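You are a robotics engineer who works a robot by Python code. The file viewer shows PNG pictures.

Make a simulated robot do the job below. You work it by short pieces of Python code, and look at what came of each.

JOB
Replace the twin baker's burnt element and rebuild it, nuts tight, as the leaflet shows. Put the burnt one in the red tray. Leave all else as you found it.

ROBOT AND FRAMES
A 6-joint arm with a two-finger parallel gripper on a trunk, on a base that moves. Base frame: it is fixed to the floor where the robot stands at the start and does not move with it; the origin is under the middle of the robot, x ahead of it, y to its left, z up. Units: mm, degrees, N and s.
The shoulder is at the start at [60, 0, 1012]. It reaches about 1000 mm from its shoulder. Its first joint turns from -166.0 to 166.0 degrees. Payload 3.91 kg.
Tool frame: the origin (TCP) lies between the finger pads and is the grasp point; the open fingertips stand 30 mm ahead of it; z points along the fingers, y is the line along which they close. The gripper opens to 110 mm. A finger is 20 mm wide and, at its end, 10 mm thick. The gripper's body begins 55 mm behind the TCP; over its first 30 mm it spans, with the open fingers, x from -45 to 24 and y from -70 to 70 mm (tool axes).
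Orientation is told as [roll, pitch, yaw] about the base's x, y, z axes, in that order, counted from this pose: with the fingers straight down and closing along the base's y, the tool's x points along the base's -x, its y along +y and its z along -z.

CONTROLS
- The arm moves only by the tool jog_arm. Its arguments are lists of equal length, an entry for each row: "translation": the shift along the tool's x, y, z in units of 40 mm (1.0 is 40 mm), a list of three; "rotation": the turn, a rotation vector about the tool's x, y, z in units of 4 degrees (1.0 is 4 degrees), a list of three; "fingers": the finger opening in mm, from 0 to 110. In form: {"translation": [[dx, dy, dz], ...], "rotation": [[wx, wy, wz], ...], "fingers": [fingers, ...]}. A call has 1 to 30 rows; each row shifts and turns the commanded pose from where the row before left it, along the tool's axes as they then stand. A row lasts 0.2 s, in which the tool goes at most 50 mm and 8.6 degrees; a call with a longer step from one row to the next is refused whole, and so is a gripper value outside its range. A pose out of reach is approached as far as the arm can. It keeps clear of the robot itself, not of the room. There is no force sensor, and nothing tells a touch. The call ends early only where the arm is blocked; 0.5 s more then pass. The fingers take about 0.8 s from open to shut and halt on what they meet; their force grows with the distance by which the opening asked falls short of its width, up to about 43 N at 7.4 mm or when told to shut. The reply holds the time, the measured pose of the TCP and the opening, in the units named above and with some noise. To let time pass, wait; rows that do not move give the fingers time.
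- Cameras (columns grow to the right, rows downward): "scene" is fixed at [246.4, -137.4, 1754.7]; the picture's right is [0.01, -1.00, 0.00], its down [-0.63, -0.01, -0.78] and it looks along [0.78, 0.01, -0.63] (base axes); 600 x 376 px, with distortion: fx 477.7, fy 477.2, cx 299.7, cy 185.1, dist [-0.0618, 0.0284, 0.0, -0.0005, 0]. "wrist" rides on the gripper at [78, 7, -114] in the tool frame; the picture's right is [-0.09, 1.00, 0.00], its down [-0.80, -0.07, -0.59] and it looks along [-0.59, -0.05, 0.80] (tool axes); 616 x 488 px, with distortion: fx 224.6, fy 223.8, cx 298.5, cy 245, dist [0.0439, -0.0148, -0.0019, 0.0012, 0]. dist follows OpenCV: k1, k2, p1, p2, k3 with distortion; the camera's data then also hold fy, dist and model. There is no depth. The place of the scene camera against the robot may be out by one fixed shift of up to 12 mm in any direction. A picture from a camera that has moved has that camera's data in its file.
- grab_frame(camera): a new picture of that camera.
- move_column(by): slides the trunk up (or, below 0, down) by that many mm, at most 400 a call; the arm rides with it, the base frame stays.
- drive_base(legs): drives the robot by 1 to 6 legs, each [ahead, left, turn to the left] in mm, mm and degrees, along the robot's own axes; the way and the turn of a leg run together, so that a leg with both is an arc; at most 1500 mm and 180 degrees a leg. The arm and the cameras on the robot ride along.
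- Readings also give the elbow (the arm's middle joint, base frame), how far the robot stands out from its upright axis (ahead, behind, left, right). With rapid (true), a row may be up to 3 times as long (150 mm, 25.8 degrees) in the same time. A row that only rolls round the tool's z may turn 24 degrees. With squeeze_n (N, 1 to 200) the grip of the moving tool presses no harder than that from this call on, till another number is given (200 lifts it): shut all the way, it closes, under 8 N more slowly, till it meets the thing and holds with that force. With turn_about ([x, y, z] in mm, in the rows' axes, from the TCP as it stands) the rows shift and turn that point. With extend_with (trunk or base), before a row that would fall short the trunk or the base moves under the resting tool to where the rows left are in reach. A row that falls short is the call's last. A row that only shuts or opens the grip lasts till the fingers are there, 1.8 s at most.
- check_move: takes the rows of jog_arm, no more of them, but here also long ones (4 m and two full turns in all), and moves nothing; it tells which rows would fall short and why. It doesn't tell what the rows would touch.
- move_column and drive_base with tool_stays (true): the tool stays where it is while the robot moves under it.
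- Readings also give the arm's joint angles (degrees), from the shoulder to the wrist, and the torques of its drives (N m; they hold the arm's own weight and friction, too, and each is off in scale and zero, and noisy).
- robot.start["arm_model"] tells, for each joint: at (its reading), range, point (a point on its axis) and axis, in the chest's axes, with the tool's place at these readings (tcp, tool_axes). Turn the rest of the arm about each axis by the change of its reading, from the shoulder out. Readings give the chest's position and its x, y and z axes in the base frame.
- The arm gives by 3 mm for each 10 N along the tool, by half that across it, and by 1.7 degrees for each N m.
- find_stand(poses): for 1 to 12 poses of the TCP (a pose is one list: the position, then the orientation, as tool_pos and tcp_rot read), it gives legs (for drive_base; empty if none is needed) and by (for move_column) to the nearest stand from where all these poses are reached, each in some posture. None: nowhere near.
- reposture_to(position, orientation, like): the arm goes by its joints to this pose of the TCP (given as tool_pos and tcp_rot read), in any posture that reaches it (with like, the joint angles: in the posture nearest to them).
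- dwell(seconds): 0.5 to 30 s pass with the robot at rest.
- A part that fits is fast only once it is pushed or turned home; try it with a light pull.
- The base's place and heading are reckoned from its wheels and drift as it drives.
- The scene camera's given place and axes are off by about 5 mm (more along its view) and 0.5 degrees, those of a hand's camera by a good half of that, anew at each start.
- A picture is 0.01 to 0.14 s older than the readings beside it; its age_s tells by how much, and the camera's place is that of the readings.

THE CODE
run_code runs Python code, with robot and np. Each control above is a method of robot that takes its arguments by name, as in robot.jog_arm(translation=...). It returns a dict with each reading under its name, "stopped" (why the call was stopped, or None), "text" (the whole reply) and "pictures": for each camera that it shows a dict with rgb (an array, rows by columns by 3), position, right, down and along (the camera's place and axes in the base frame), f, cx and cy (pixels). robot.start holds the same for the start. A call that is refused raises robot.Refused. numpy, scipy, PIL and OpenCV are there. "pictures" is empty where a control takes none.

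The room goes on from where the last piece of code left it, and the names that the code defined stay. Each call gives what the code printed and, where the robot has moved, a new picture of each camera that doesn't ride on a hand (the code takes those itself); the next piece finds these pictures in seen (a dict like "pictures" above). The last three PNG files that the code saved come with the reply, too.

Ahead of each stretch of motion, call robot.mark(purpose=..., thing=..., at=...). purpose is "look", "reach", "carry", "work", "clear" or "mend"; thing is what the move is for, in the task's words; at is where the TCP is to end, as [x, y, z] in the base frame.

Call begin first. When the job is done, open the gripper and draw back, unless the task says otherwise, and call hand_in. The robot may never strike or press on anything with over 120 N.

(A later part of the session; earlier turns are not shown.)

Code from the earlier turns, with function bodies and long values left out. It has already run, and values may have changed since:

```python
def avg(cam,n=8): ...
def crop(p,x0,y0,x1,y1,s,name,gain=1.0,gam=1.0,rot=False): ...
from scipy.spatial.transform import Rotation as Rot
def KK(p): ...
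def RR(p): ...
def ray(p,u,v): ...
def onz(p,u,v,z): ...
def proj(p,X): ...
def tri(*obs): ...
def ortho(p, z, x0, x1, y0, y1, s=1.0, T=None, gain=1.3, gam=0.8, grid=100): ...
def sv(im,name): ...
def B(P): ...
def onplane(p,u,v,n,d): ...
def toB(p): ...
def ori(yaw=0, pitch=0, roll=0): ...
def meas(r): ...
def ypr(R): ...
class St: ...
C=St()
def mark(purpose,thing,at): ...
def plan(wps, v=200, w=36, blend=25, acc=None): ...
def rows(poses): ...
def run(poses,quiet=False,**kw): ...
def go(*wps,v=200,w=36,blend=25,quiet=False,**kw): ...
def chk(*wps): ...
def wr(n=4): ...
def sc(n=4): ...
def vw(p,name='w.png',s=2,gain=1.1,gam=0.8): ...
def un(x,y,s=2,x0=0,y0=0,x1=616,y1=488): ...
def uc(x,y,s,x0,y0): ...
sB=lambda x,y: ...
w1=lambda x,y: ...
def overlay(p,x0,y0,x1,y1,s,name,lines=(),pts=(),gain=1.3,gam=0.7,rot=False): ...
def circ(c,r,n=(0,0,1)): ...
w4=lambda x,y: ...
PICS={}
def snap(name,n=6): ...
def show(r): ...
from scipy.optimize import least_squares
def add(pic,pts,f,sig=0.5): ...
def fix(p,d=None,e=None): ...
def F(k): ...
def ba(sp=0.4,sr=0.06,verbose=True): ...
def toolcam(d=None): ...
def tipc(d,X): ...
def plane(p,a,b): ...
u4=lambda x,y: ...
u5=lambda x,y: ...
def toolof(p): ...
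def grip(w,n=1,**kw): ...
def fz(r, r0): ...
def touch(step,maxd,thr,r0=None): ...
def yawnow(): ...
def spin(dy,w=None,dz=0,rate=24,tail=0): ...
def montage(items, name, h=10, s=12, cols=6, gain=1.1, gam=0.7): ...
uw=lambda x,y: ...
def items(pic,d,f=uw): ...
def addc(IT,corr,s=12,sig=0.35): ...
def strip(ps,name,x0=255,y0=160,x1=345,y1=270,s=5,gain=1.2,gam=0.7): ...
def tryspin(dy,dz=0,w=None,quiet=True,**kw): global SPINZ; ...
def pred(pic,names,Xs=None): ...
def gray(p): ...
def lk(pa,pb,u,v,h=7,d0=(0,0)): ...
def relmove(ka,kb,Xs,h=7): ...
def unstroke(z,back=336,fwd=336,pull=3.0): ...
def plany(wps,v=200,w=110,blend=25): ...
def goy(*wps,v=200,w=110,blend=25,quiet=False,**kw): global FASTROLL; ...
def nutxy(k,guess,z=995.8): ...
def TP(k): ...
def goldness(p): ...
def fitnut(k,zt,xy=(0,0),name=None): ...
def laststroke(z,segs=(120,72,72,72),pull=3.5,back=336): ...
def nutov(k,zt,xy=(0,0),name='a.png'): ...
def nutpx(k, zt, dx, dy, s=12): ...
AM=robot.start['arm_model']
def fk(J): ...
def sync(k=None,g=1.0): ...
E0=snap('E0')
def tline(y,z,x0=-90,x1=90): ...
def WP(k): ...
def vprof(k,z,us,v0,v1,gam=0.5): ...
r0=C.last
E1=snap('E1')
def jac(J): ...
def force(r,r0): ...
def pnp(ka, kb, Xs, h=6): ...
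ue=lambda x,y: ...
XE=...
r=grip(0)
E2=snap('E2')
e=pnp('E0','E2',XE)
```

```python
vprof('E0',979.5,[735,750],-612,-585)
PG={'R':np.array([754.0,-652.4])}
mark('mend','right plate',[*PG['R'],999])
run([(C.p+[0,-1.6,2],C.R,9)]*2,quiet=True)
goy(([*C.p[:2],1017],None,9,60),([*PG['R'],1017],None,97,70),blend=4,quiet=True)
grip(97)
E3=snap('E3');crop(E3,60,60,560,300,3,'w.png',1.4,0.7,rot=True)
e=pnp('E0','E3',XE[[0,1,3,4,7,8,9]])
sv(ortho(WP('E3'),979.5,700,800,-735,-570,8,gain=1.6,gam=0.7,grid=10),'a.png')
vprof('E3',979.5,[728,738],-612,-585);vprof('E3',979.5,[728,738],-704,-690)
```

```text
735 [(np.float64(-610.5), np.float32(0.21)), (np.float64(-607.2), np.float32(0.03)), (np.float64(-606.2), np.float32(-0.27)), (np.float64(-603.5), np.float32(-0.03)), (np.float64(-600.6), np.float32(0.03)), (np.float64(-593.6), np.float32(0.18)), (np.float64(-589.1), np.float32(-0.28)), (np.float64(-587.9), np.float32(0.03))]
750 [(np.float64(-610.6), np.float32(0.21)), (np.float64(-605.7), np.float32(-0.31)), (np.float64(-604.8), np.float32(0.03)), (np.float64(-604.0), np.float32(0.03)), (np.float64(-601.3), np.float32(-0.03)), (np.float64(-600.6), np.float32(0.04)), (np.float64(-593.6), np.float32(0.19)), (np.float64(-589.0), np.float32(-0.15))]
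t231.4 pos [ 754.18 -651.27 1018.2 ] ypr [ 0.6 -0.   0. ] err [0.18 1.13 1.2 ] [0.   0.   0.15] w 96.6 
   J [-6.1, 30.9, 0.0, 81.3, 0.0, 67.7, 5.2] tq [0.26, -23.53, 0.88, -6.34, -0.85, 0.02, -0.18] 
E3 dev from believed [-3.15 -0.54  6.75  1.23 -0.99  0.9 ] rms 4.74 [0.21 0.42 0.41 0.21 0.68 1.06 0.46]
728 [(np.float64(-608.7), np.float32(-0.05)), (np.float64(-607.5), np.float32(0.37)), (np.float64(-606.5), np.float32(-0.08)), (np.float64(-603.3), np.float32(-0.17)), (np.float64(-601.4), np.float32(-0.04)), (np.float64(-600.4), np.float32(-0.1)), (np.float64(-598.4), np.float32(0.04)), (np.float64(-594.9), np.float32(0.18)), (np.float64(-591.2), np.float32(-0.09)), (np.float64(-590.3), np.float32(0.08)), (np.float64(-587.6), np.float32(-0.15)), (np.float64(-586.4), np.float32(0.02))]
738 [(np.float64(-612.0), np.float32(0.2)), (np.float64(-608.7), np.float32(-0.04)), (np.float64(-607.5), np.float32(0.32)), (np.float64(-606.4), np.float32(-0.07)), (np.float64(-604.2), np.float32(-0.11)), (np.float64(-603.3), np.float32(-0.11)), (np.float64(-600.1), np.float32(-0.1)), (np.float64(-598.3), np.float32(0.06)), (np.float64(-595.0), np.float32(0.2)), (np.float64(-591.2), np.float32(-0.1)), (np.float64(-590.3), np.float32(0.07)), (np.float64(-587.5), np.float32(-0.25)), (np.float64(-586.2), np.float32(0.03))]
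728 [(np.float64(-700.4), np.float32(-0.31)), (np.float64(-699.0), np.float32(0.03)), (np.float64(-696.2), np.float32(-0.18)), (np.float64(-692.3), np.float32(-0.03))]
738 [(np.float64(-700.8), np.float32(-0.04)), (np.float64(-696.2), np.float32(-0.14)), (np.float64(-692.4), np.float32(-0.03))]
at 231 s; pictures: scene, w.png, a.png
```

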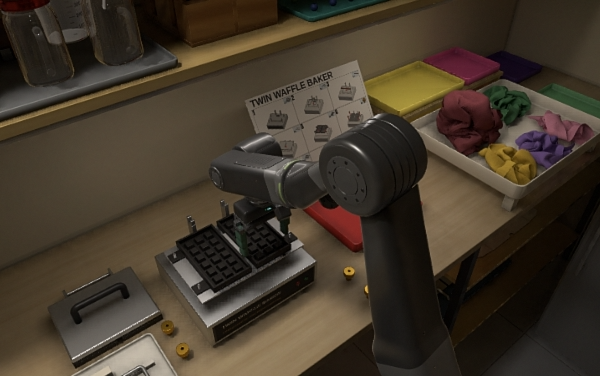

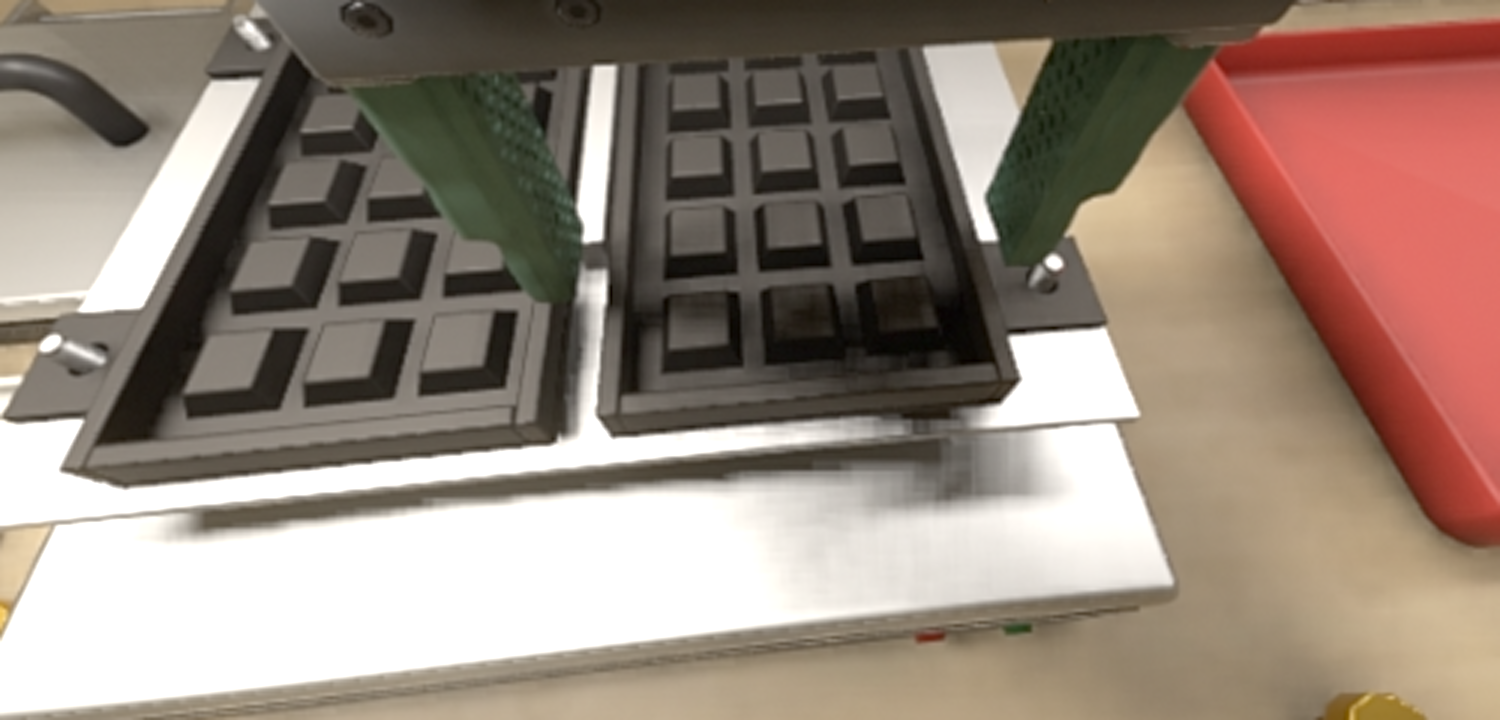

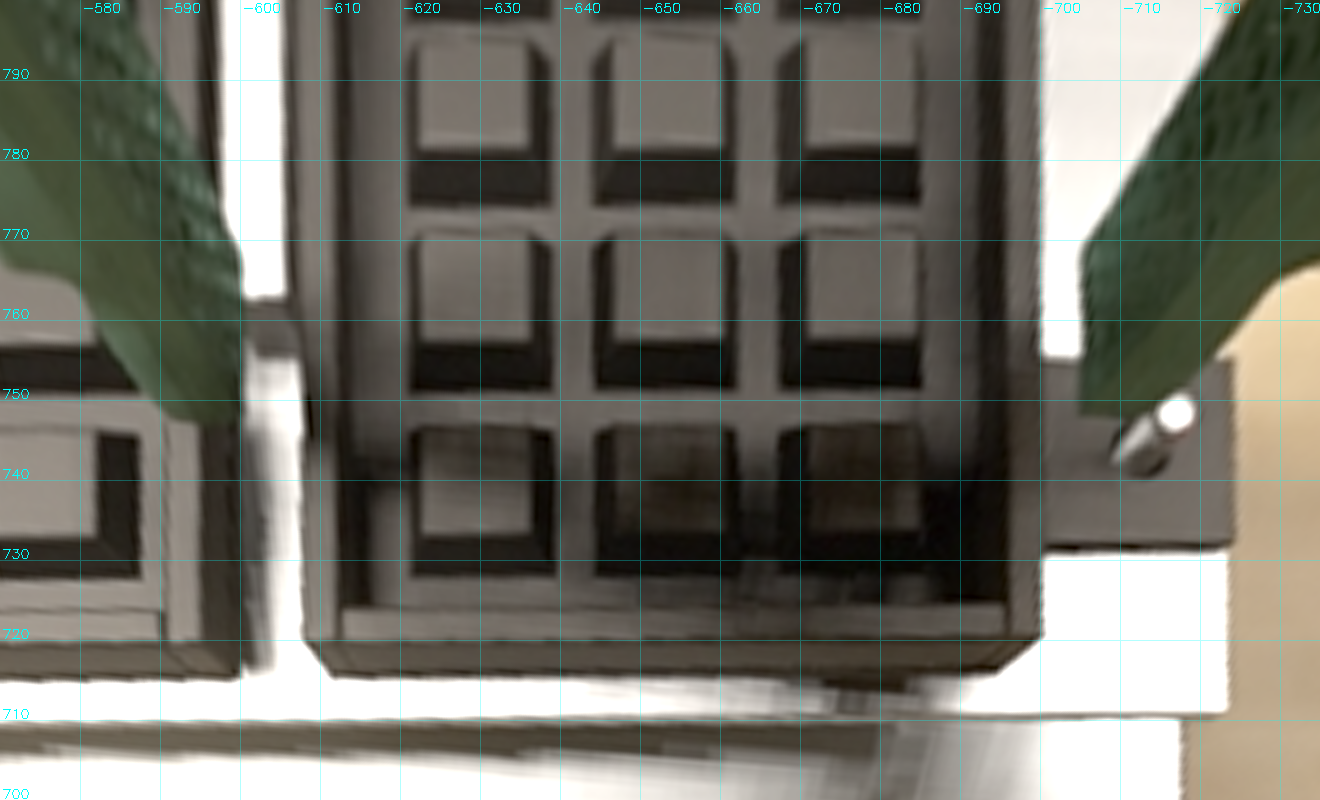

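```python
PG['R']=np.array([752.3,-654.2])
mark('reach','right plate',[*PG['R'],998])
r0=C.last
r=goy(([*PG['R'],1012],None,97,40),([*PG['R'],1004],None,97,30),blend=0);print(force(r,r0))
if force(r,r0)[2]<4:
    r=goy(([*PG['R'],998],None,97,30));print(force(r,r0))
E4=snap('E4')
if force(r,r0)[2]<4:
    r=grip(0);print(force(r,r0))
E5=snap('E5');crop(E4,60,60,560,300,2.5,'a.png',1.4,0.7,rot=True);crop(E5,60,60,560,300,2.5,'w.png',1.4,0.7,rot=True)
```

```text
t232.4 pos [ 753.36 -654.3  1003.4 ] ypr [ 0.6 -0.1  0. ] err [ 1.06 -0.1  -0.6 ] [-0.    0.1   0.15] w 96.6 
   J [-5.8, 31.8, 0.0, 82.6, 0.0, 65.7, 4.9] tq [-0.75, -24.39, 1.11, -5.59, -0.97, -0.13, 0.0] 
[-0.24 -0.03 -0.39]
t233.1 pos [ 752.14 -651.47  997.6 ] ypr [ 0.6 -0.1  0. ] err [-0.16  2.73 -0.4 ] [-0.    0.1   0.15] w 96.6 
   J [-5.9, 32.2, 0.0, 82.9, 0.0, 64.8, 5.0] tq [-0.39, -24.8, 0.66, -5.49, -0.96, -0.17, -0.05] 
[-0.27  0.03 -0.51]
t234.1 pos [ 752.26 -651.31  997.8 ] ypr [ 0.5 -0.2 -0. ] err [-0.04  2.89 -0.2 ] [-0.    0.2   0.05] w 93.9 
   J [-5.9, 32.2, 0.0, 82.9, 0.0, 65.0, 5.0] tq [0.03, -23.89, 0.91, -6.15, -0.88, 0.33, -0.37] 
[ 1.28  0.01 -1.15]
at 234 s; pictures: scene, a.png, w.png
```

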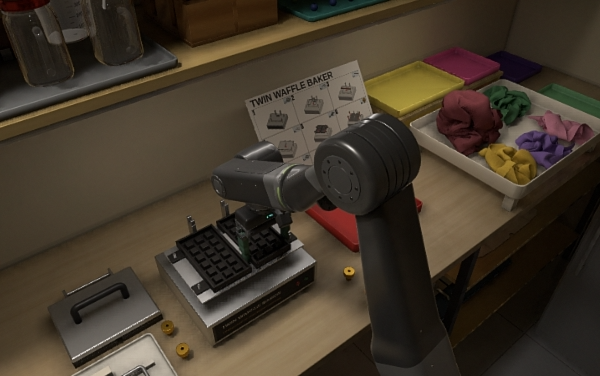

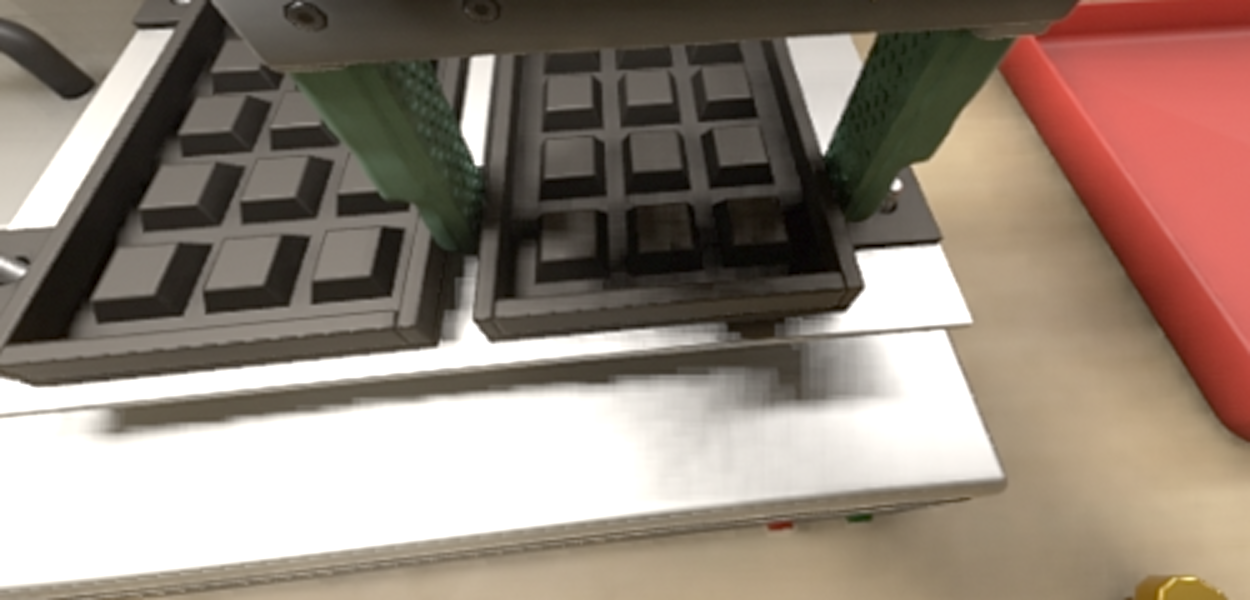

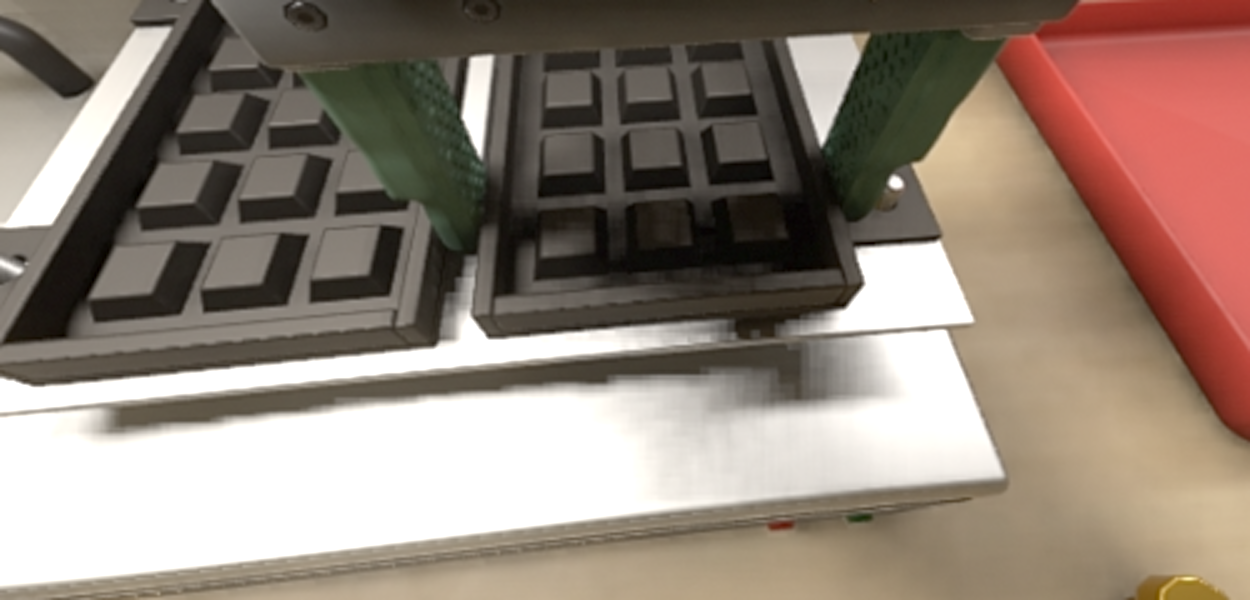

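```python
mark('carry','right plate',[535,-654,886])
r=goy(([*PG['R'],1006],None,0,20));print(force(r,r0))
E6=snap('E6')
XP=np.array([[720.5,-607.5,978.5],[720.5,-700.5,978.5],[781,-623,975.5],[781,-684,975.5],[733,-630,975.5]])
uv=proj(WP('E5'),XP);print([lk(E5,E6,*x,5)[0] for x in uv])
if force(r,r0)[2]>-9:
    r=goy(([*PG['R'],1028],None,0,40));print(force(r,r0))
E7=snap('E7');print([lk(E5,E7,*x,5)[0] for x in uv]);crop(E7,60,60,560,300,2.5,'w.png',1.4,0.7,rot=True)
S5=sc(6);crop(S5,170,170,330,310,7,'a.png',1.8,0.6)
```

```text
t235.0 pos [ 752.46 -654.49 1005.6 ] ypr [ 0.5 -0.3  0.1] err [ 0.16 -0.29 -0.4 ] [0.1  0.3  0.05] w 93.9 
   J [-5.8, 31.7, 0.0, 82.4, 0.1, 66.2, 4.8] tq [-0.39, -27.82, 1.11, -7.79, -1.33, -0.21, -0.04] 
[-0.57 -0.08 -7.  ]
[array([-0.25, -0.27]), array([-0.02,  0.08]), array([-0.02, -0.07]), array([-0.06, -0.07]), array([ 0.87, -0.03])]
t236.0 pos [ 751.29 -653.71 1028.4 ] ypr [ 0.5 -0.1  0.3] err [-1.01  0.49  0.4 ] [0.3  0.1  0.05] w 93.9 
   J [-5.8, 30.0, 0.0, 80.8, 0.2, 69.3, 4.8] tq [-0.91, -26.32, 1.23, -8.41, -1.29, -0.22, -0.02] 
[-1.01 -0.28 -6.05]
[array([-5.03, -4.18]), array([-0.09, -0.07]), array([-0.01, -0.05]), array([-0.08, -0.03]), array([-0.24,  0.09])]
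at 236 s; pictures: scene, w.png, a.png
```

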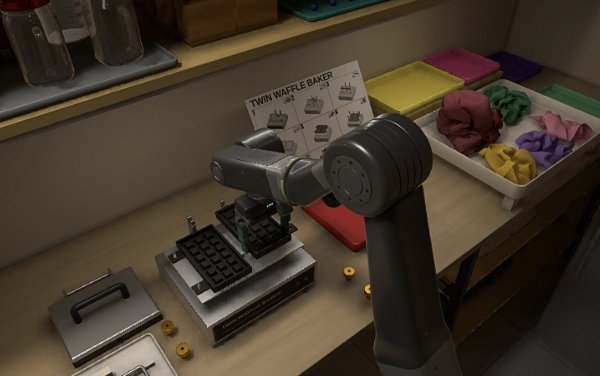

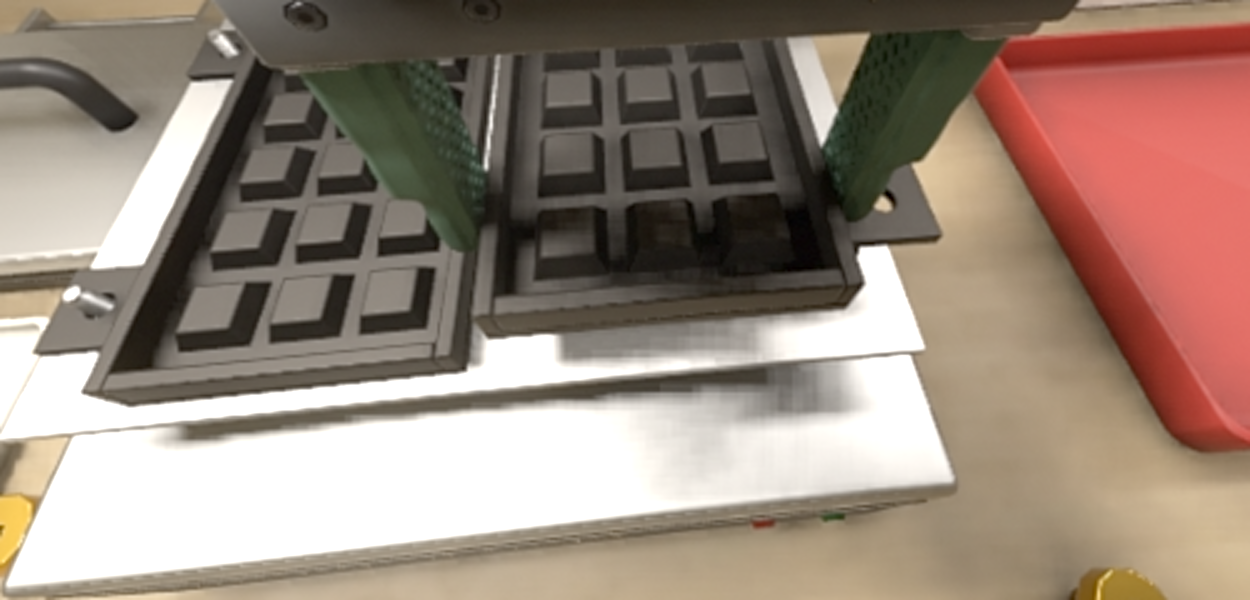

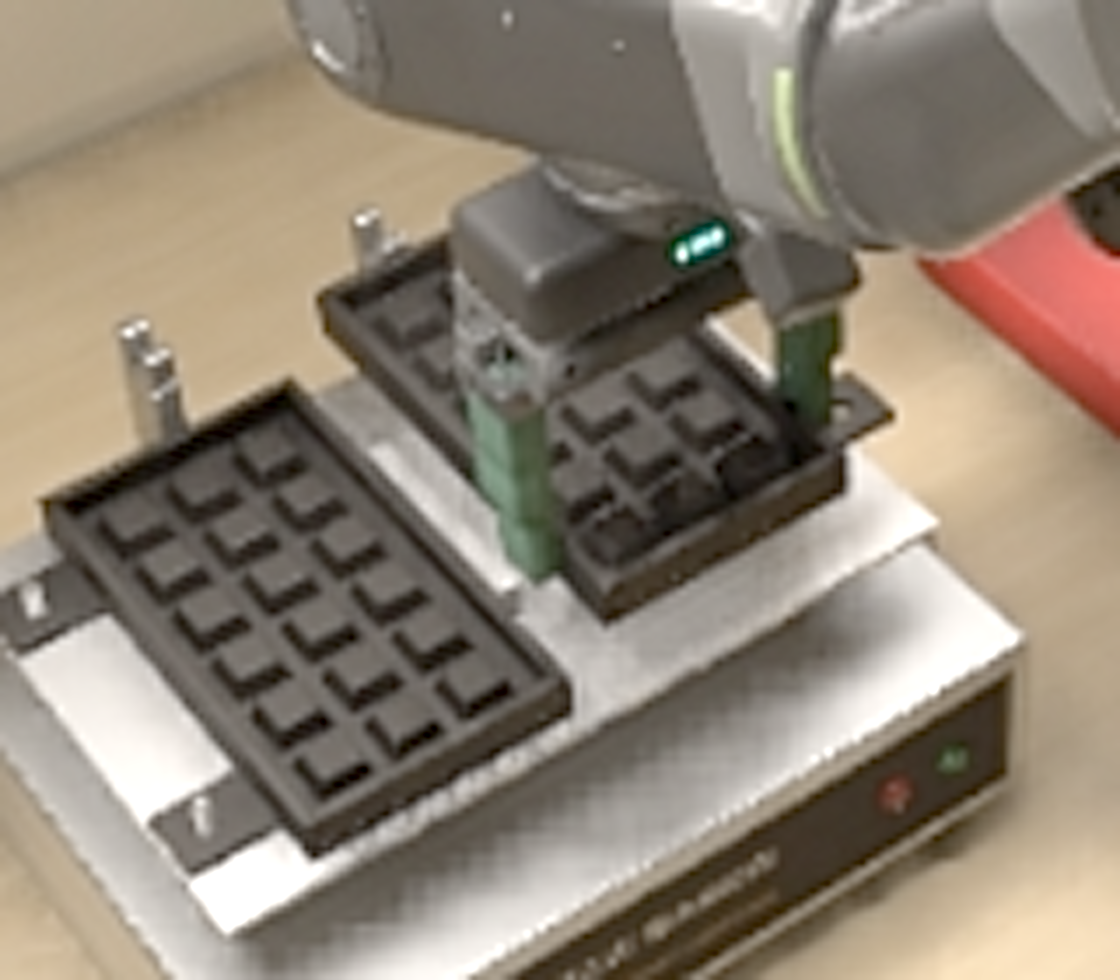

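```python
PP={'R':np.array([536.,-657.]),'L':np.array([536.,-517.])}
chk(([*PP['R'],1020],),([*PP['R'],883],))
goy(([555,-657,1030],None,0,170),([*PP['R'],990],None,0,150),([*PP['R'],905],None,0,130),([*PP['R'],889],None,0,45),blend=25)
E8=snap('E8');crop(E8,0,0,616,340,2.0,'w.png',1.2,0.7,rot=True);print([lk(E5,E8,*x,5)[0] for x in uv])
touch(2,10,4)
```

```text
every row is in reach
t239.8 pos [ 537.3  -656.67  889.  ] ypr [ 0.5 -0.1  0.3] err [1.3  0.33 0.  ] [0.3  0.1  0.05] w 93.9 
   J [-9.4, 23.5, 0.0, 124.6, 0.4, 32.0, 8.2] tq [-0.39, -15.82, 0.77, -2.41, -0.76, -0.24, -0.09] 
[array([-3.61, -5.3 ]), array([ 2., -3.]), array([-0.32,  0.14]), array([ 0.35, -0.11]), array([-5.43,  0.6 ])]
z 887.0 dz -1.6 F -2.0 [-0.74, -16.49, 1.07, -2.63, -0.47, -0.06, -0.21] 93.9
z 885.0 dz 0.2 F 6.4 [-0.77, -14.22, 0.97, -1.33, -0.39, -0.69, -0.35] 93.9
at 241 s; pictures: scene, w.png
```

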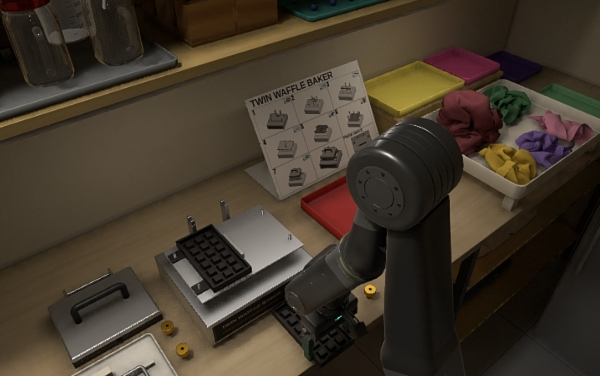

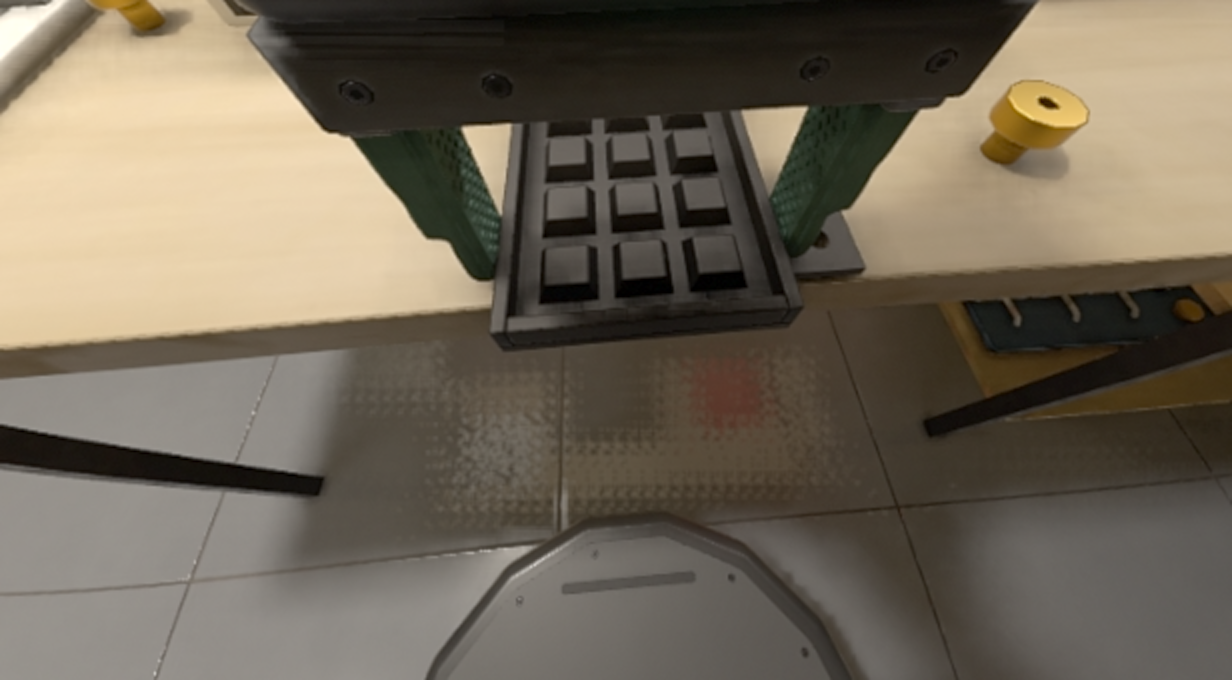

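```python
E9=snap('E9')
mark('clear','right plate',[*PP['R'],930])
grip(104,quiet=True)
E10=snap('E10')
PG['L']=np.array([751.4,-548.0])
mark('reach','left plate',[*PG['L'],998])
goy(([*PP['R'],925],None,104,120),([600,-625,1030],None,98),([*PG['L'],1032],None,98),([*PG['L'],1016],None,98,60),blend=25,v=220)
G0=snap('G0');crop(G0,0,0,616,340,2.0,'w.png',1.2,0.7,rot=True)
sv(ortho(WP('G0'),979.5,700,800,-630,-465,8,gain=1.4,gam=0.7,grid=10),'a.png')
vprof('G0',979.5,[726,731],-600,-586);vprof('G0',979.5,[726,731],-510,-495)
```

```text
t244.6 pos [ 750.87 -547.48 1016.5 ] ypr [ 0.4  0.2 -0.1] err [-0.53  0.52  0.5 ] [-0.1  -0.2  -0.05] w 97.5 
   J [-17.8, 31.5, 0.0, 80.8, -0.2, 67.6, 17.1] tq [-0.17, -25.28, 0.63, -5.59, -0.83, -0.04, -0.11] 
726 [(np.float64(-593.4), np.float32(-0.35)), (np.float64(-592.0), np.float32(0.02)), (np.float64(-589.3), np.float32(-0.15)), (np.float64(-588.1), np.float32(0.03))]
731 [(np.float64(-593.4), np.float32(-0.38)), (np.float64(-592.0), np.float32(0.04)), (np.float64(-589.2), np.float32(-0.17))]
726 [(np.float64(-508.2), np.float32(-0.06)), (np.float64(-506.9), np.float32(0.03)), (np.float64(-504.3), np.float32(0.14)), (np.float64(-501.3), np.float32(-0.02)), (np.float64(-500.1), np.float32(0.39))]
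731 [(np.float64(-508.1), np.float32(-0.08)), (np.float64(-506.9), np.float32(0.03)), (np.float64(-504.4), np.float32(0.15)), (np.float64(-500.9), np.float32(-0.04)), (np.float64(-500.0), np.float32(0.15))]
at 245 s; pictures: scene, w.png, a.png
```

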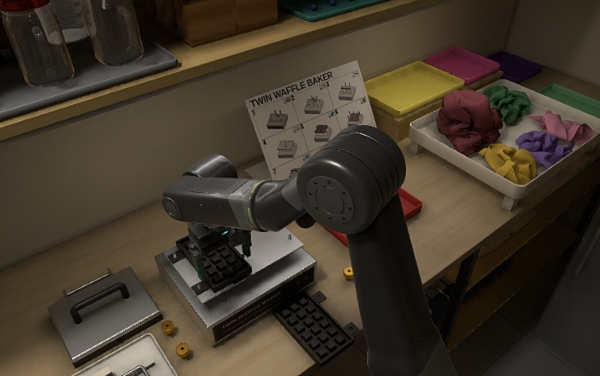

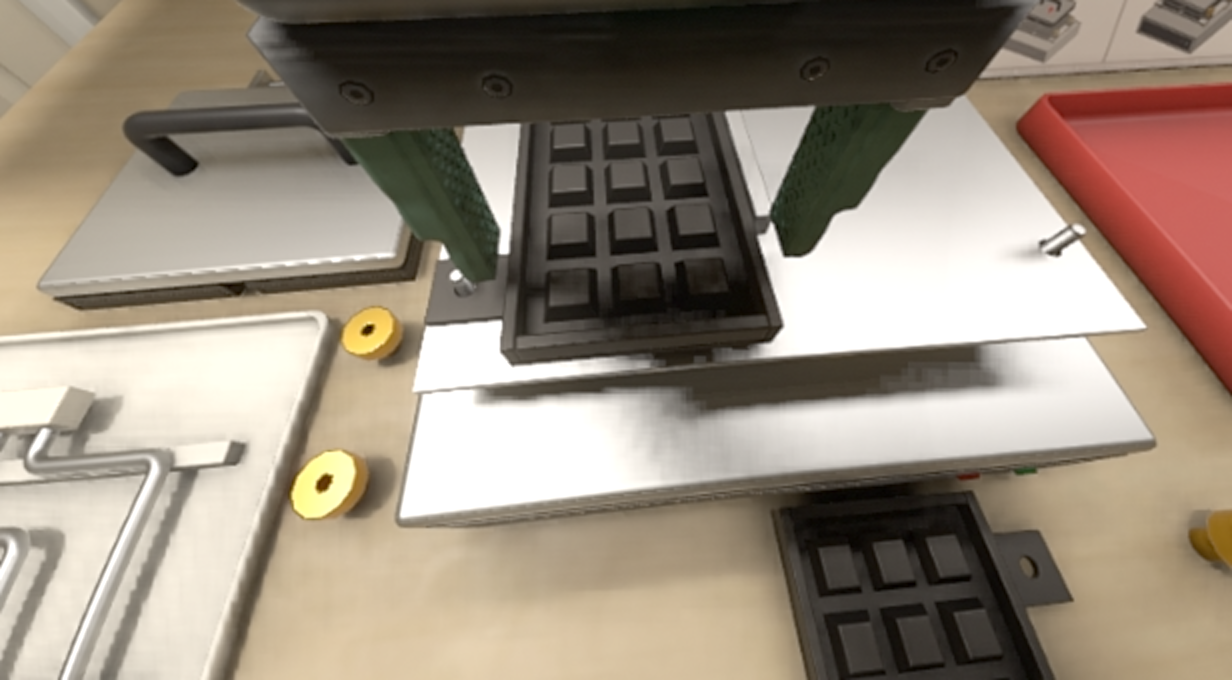

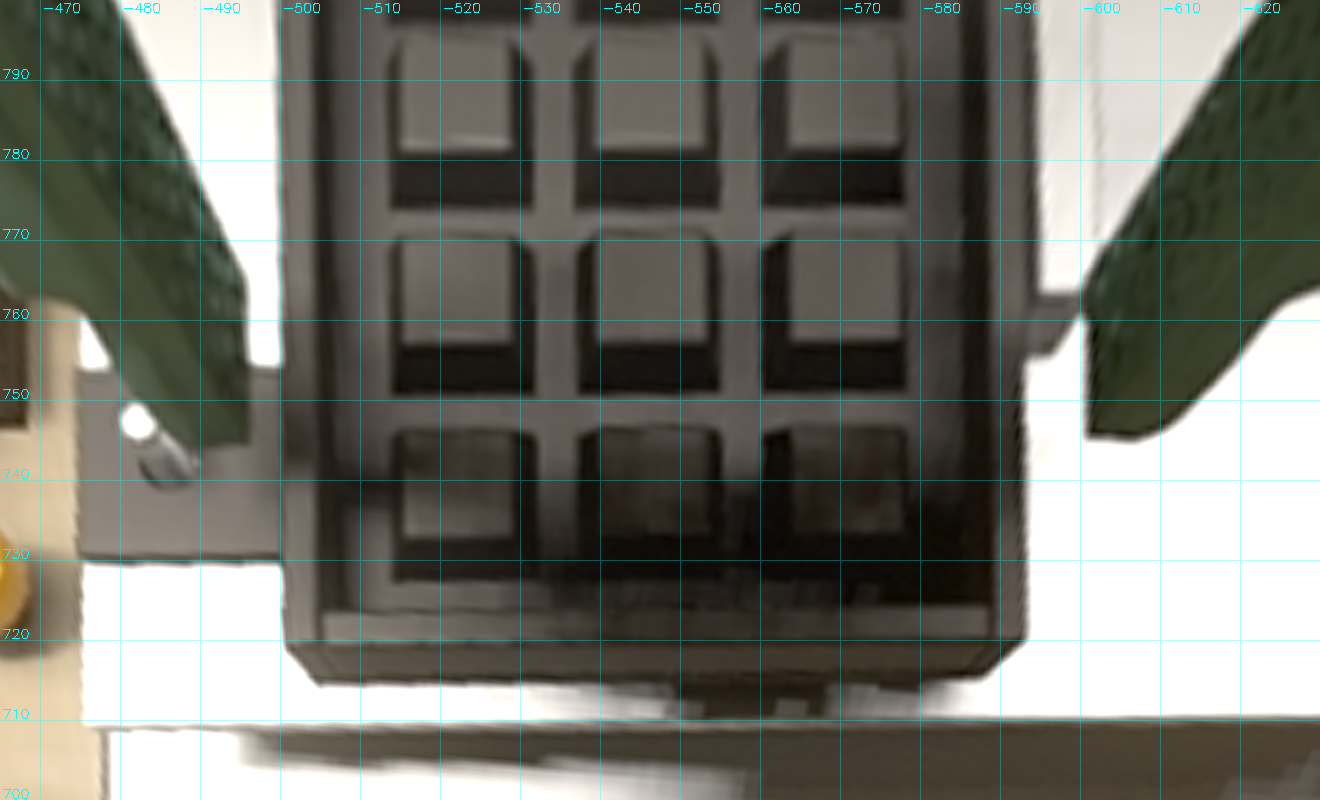

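```python
PG['L']=np.array([752.0,-546.5])
r0=C.last
r=goy(([*PG['L'],1011],0.3,98,40),([*PG['L'],998],None,98,30),blend=0);print(force(r,r0))
assert force(r,r0)[2]<4
G1=snap('G1')
r=grip(0);print(force(r,r0))
G2=snap('G2')
mark('carry','left plate',[*PP['L'],886])
r=goy(([*PG['L'],1012],None,0,25),([*PG['L'],1028],None,0,50),blend=0);print(force(r,r0))
G3=snap('G3');uvL=proj(WP('G2'),[[781,-517,975.5],[781,-577,975.5],[757,-517,975.5]]);print([lk(G2,G3,*x,5)[0] for x in uvL])
crop(G3,0,0,616,340,2.0,'w.png',1.2,0.7,rot=True)
```

```text
t245.6 pos [ 752.33 -546.08  998.2 ] ypr [ 0.4  0.2 -0.1] err [0.33 0.42 0.2 ] [-0.1 -0.2  0.1] w 97.5 
   J [-18.0, 32.9, 0.0, 81.9, -0.2, 65.0, 17.3] tq [-0.5, -25.48, 0.7, -5.39, -0.85, -0.09, -0.1] 
[-0.08 -0.1  -0.07]
t246.5 pos [ 752.55 -545.62  998.7 ] ypr [ 0.3 -0.1 -0.1] err [0.55 0.88 0.7 ] [-0.1  0.1  0. ] w 94.0 
   J [-18.0, 33.0, 0.0, 81.8, -0.1, 65.2, 17.3] tq [-0.83, -24.81, 1.17, -6.34, -0.85, 0.19, -0.25] 
[ 0.63 -0.2  -1.17]
t247.8 pos [ 750.97 -547.18 1026.3 ] ypr [ 0.3 -0.2 -0.1] err [-1.03 -0.68 -1.7 ] [-0.1  0.2  0. ] w 94.0 
   J [-17.9, 30.9, 0.0, 79.7, 0.0, 69.4, 17.2] tq [0.02, -26.83, 1.24, -7.78, -1.26, -0.25, -0.11] 
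[-1.28  0.28 -4.17]
[array([ 0.01, -0.09]), array([-0.16, -0.15]), array([ 0.04, -0.04])]
at 248 s; pictures: scene, w.png
```

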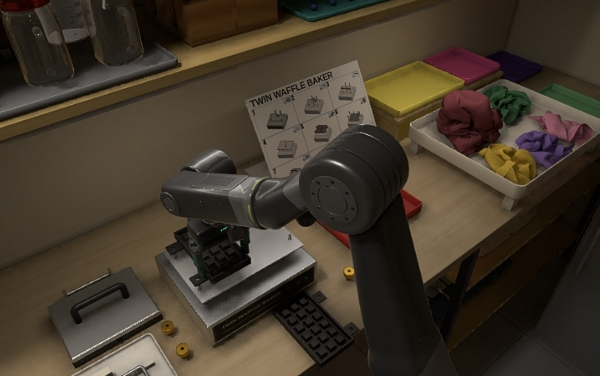

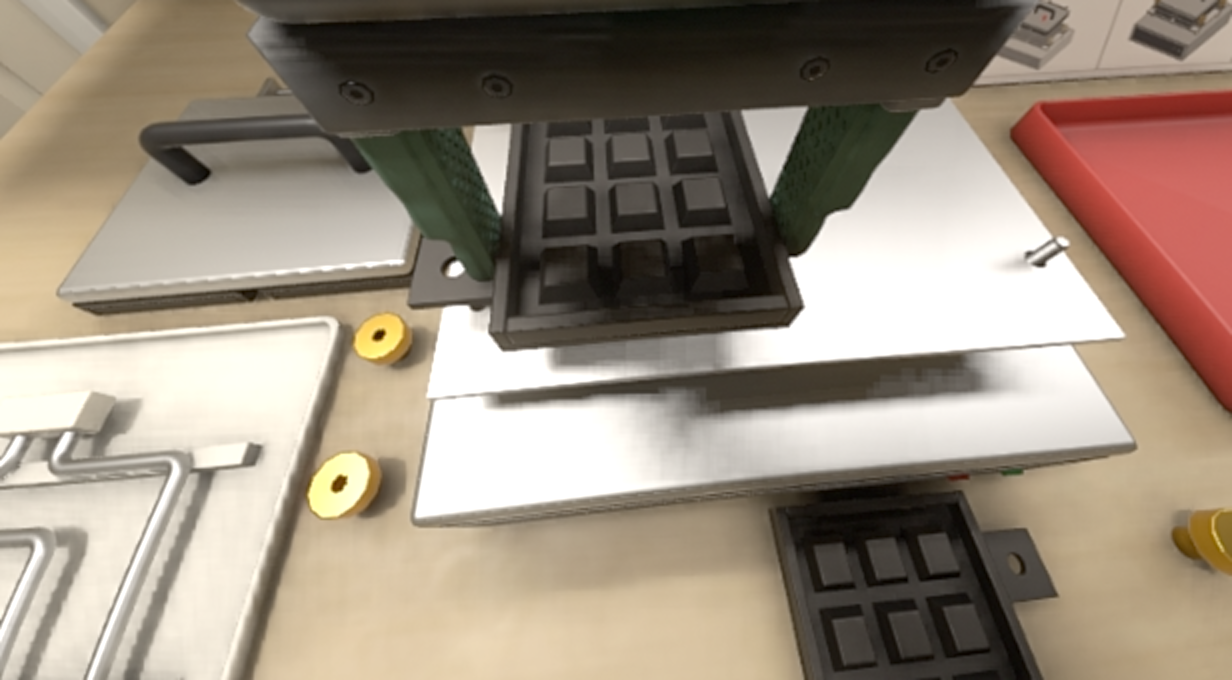

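```python
PP['L']=np.array([535.,-517.])
goy(([553,-520,1030],None,0,170),([*PP['L'],990],None,0,150),([*PP['L'],905],None,0,130),([*PP['L'],888],None,0,45),blend=25)
touch(1.5,9,3.5)
G4=snap('G4')
mark('clear','left plate',[*PP['L'],930])
grip(104,quiet=True)
G5=snap('G5')
SG=np.array([804.5,-599.8])
mark('reach','sheet',[*SG,995])
goy(([*PP['L'],925],None,104,120),([600,-535,1035],None,70),([*SG,1040],0.5,24),([*SG,1020],0.5,24,60),blend=25,v=220)
H0=snap('H0');crop(H0,0,0,616,340,2.6,'w.png',1.0,1.0,rot=True)
sv(ortho(WP('H0'),977.5,700,900,-750,-450,4,gain=1.0,gam=1.5,grid=20),'a.png')
vprof('H0',977.5,[770,780,790],-610,-590,gam=1)
```

```text
t251.6 pos [ 535.81 -514.22  885.9 ] ypr [ 0.3 -0.2 -0.1] err [ 0.81  2.78 -2.1 ] [-0.1  0.2  0. ] w 94.0 
   J [-36.0, 25.7, 0.0, 121.2, 0.0, 33.2, 35.2] tq [-0.02, -17.65, 0.88, -2.57, -0.77, -0.33, -0.09] 
z 886.5 dz -1.1 F 5.6 [-1.5, -14.72, 0.74, -2.58, -0.5, -0.33, -0.07] 94.0
t256.9 pos [ 804.47 -600.28 1018.5 ] ypr [0.4 0.1 0.2] err [-0.03 -0.48 -1.5 ] [ 0.2 -0.1 -0.1] w 24.2 
   J [-10.8, 36.8, 0.0, 71.6, 0.1, 71.4, 9.9] tq [-0.75, -28.45, 1.0, -6.21, -0.97, -0.06, -0.06] 
770 [(np.float64(-609.5), np.float32(-0.17)), (np.float64(-607.7), np.float32(-0.57)), (np.float64(-605.6), np.float32(-0.7)), (np.float64(-602.0), np.float32(2.22)), (np.float64(-599.6), np.float32(-0.71)), (np.float64(-598.6), np.float32(0.27)), (np.float64(-597.4), np.float32(1.15)), (np.float64(-595.2), np.float32(-3.21)), (np.float64(-594.2), np.float32(2.41)), (np.float64(-591.8), np.float32(0.67))]
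780 [(np.float64(-608.9), np.float32(-0.39)), (np.float64(-607.7), np.float32(-0.47)), (np.float64(-606.3), np.float32(-0.38)), (np.float64(-604.7), np.float32(0.09)), (np.float64(-604.1), np.float32(0.08)), (np.float64(-603.3), np.float32(-0.16)), (np.float64(-602.0), np.float32(1.74)), (np.float64(-600.9), np.float32(-0.52)), (np.float64(-599.4), np.float32(-0.8)), (np.float64(-597.1), np.float32(1.27)), (np.float64(-595.2), np.float32(-2.41)), (np.float64(-594.0), np.float32(0.16)), (np.float64(-592.9), np.float32(0.74)), (np.float64(-590.9), np.float32(0.57))]
790 [(np.float64(-608.1), np.float32(-0.5)), (np.float64(-606.8), np.float32(-0.79)), (np.float64(-603.8), np.float32(-0.5)), (np.float64(-602.4), np.float32(1.83)), (np.float64(-601.0), np.float32(-0.25)), (np.float64(-599.4), np.float32(-0.89)), (np.float64(-597.2), np.float32(0.6)), (np.float64(-595.3), np.float32(0.29)), (np.float64(-594.2), np.float32(-1.67)), (np.float64(-592.7), np.float32(0.31)), (np.float64(-590.4), np.float32(0.35))]
at 257 s; pictures: scene, w.png, a.png
```

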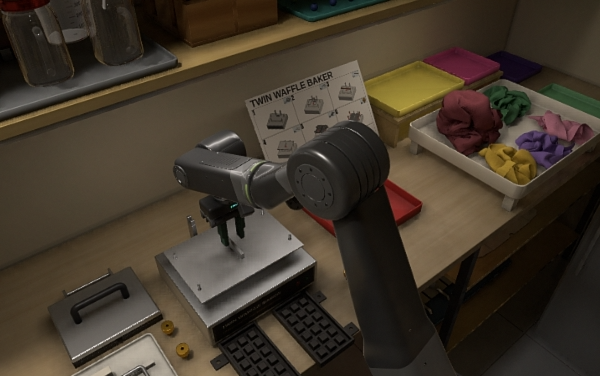

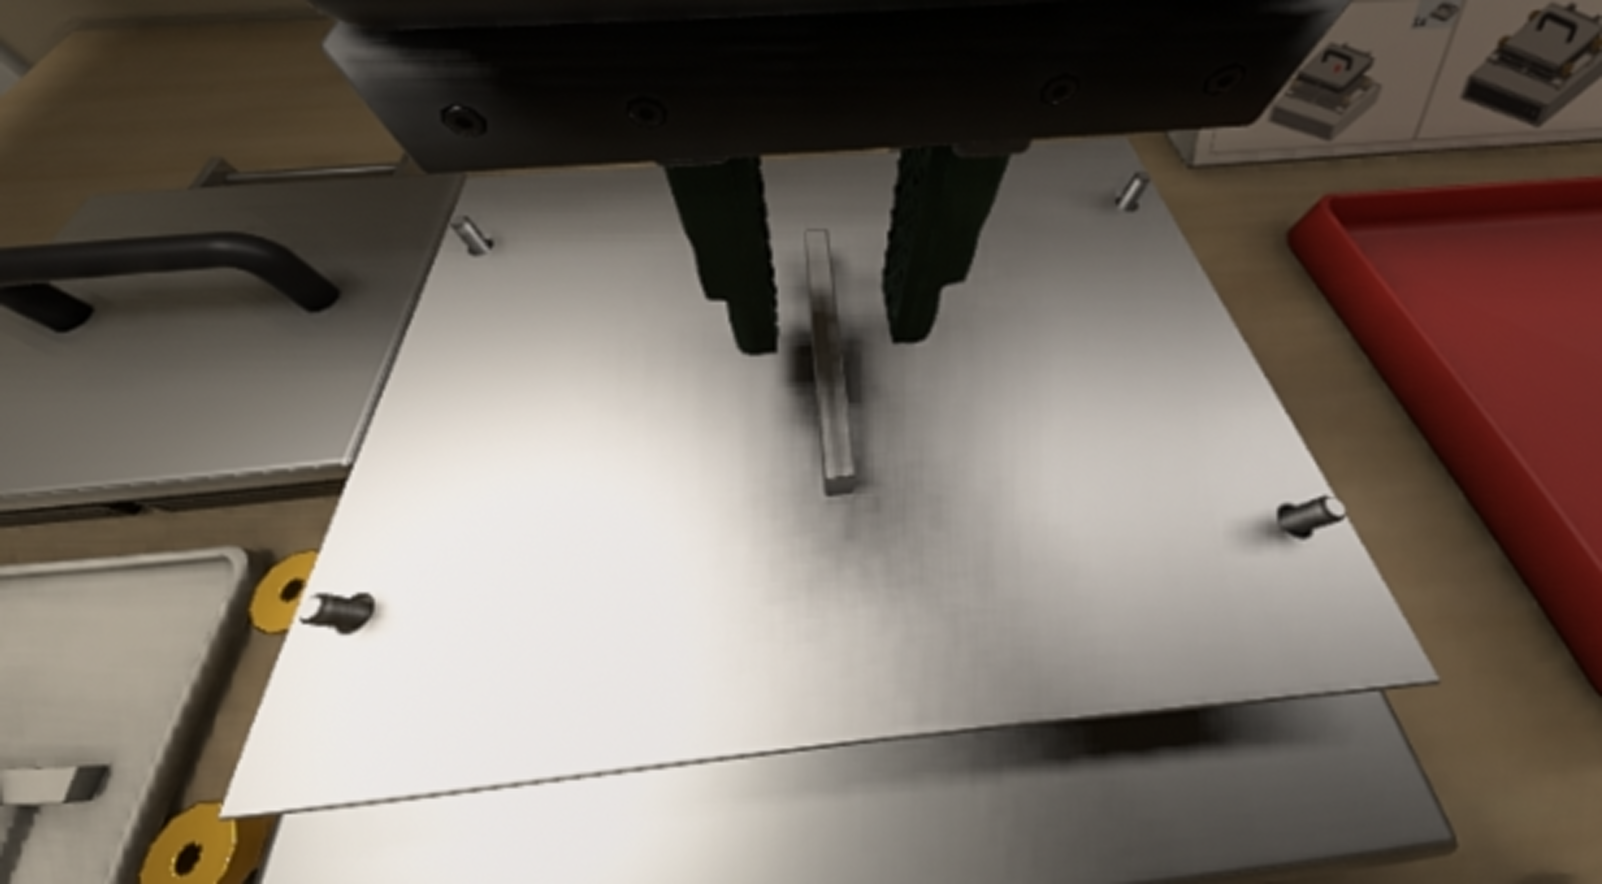

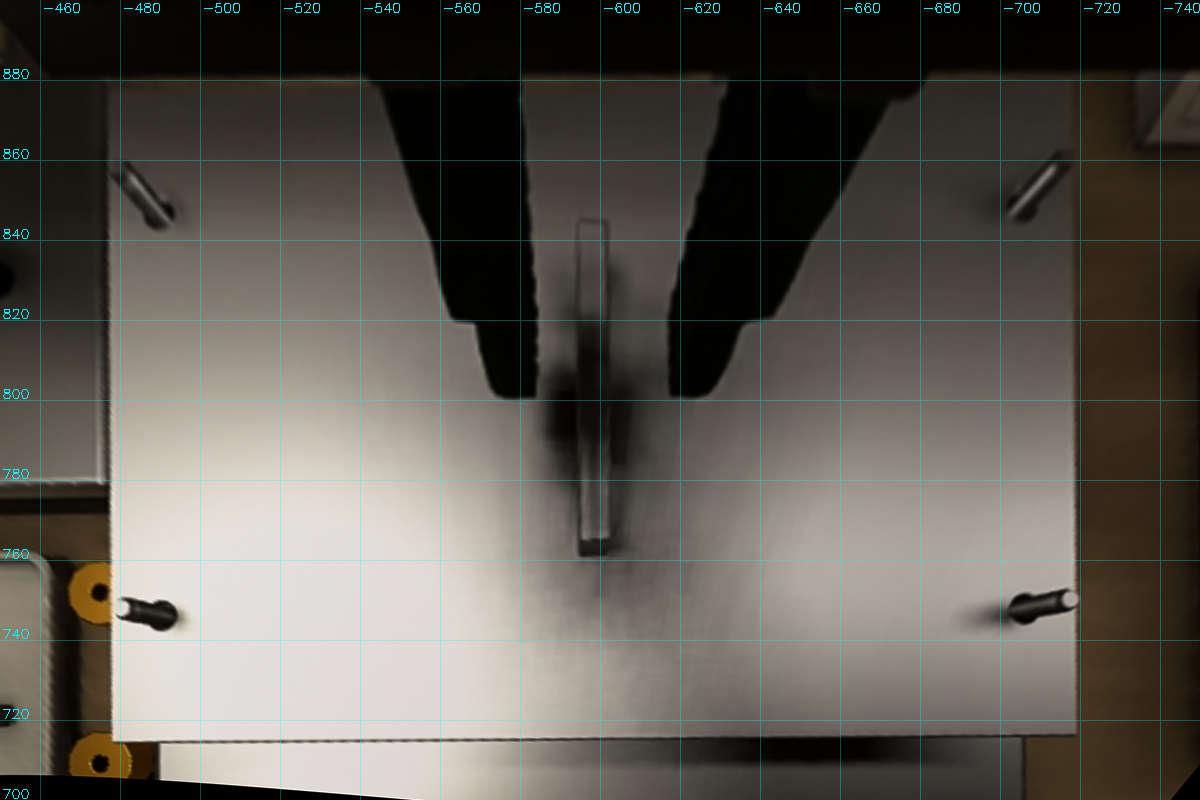

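```python
SG=np.array([805.0,-598.2])
r0=C.last
r=goy(([*SG,1010],0.45,20,40),([*SG,995.5],None,20,40),blend=0);print(force(r,r0))
H1=snap('H1')
r=grip(0);print(force(r,r0))
H2=snap('H2')
SP=np.array([594.,-1030.])
mark('carry','sheet',[*SP,884])
r=goy(([*SG,1012],None,0,25),([*SG,1030],None,0,50),blend=0);print(force(r,r0))
H3=snap('H3');crop(H2,0,0,616,340,2.0,'a.png',1.0,0.8,rot=True);crop(H3,0,0,616,340,2.0,'w.png',1.0,0.8,rot=True)
```

```text
t259.1 pos [ 804.47 -597.5   993.9 ] ypr [ 0.5 -0.1  0.1] err [-0.53  0.7  -1.6 ] [0.1  0.1  0.05] w 20.0 
   J [-11.0, 38.5, 0.0, 73.1, 0.1, 68.3, 10.1] tq [-0.83, -29.07, 0.6, -5.58, -0.9, -0.08, -0.08] 
[ 0.26 -0.22  0.01]
t259.8 pos [ 803.93 -597.71  994.3 ] ypr [ 0.5 -0.1  0.1] err [-1.07  0.49 -1.2 ] [0.1  0.1  0.05] w 7.8 
   J [-11.0, 38.5, 0.0, 73.2, 0.1, 68.4, 10.1] tq [-0.78, -28.51, 1.05, -5.99, -0.7, -0.11, -0.1] 
[ 0.08 -0.89  0.54]
t261.5 pos [ 805.71 -596.06 1028.5 ] ypr [ 0.5 -0.1  0.1] err [ 0.71  2.14 -1.5 ] [0.1  0.1  0.05] w 7.8 
   J [-11.2, 36.5, 0.0, 70.5, 0.1, 73.1, 10.2] tq [-0.11, -32.19, 1.11, -7.79, -1.29, -0.14, -0.12] 
[-0.12  0.09 -5.62]
at 261 s; pictures: scene, a.png, w.png
```

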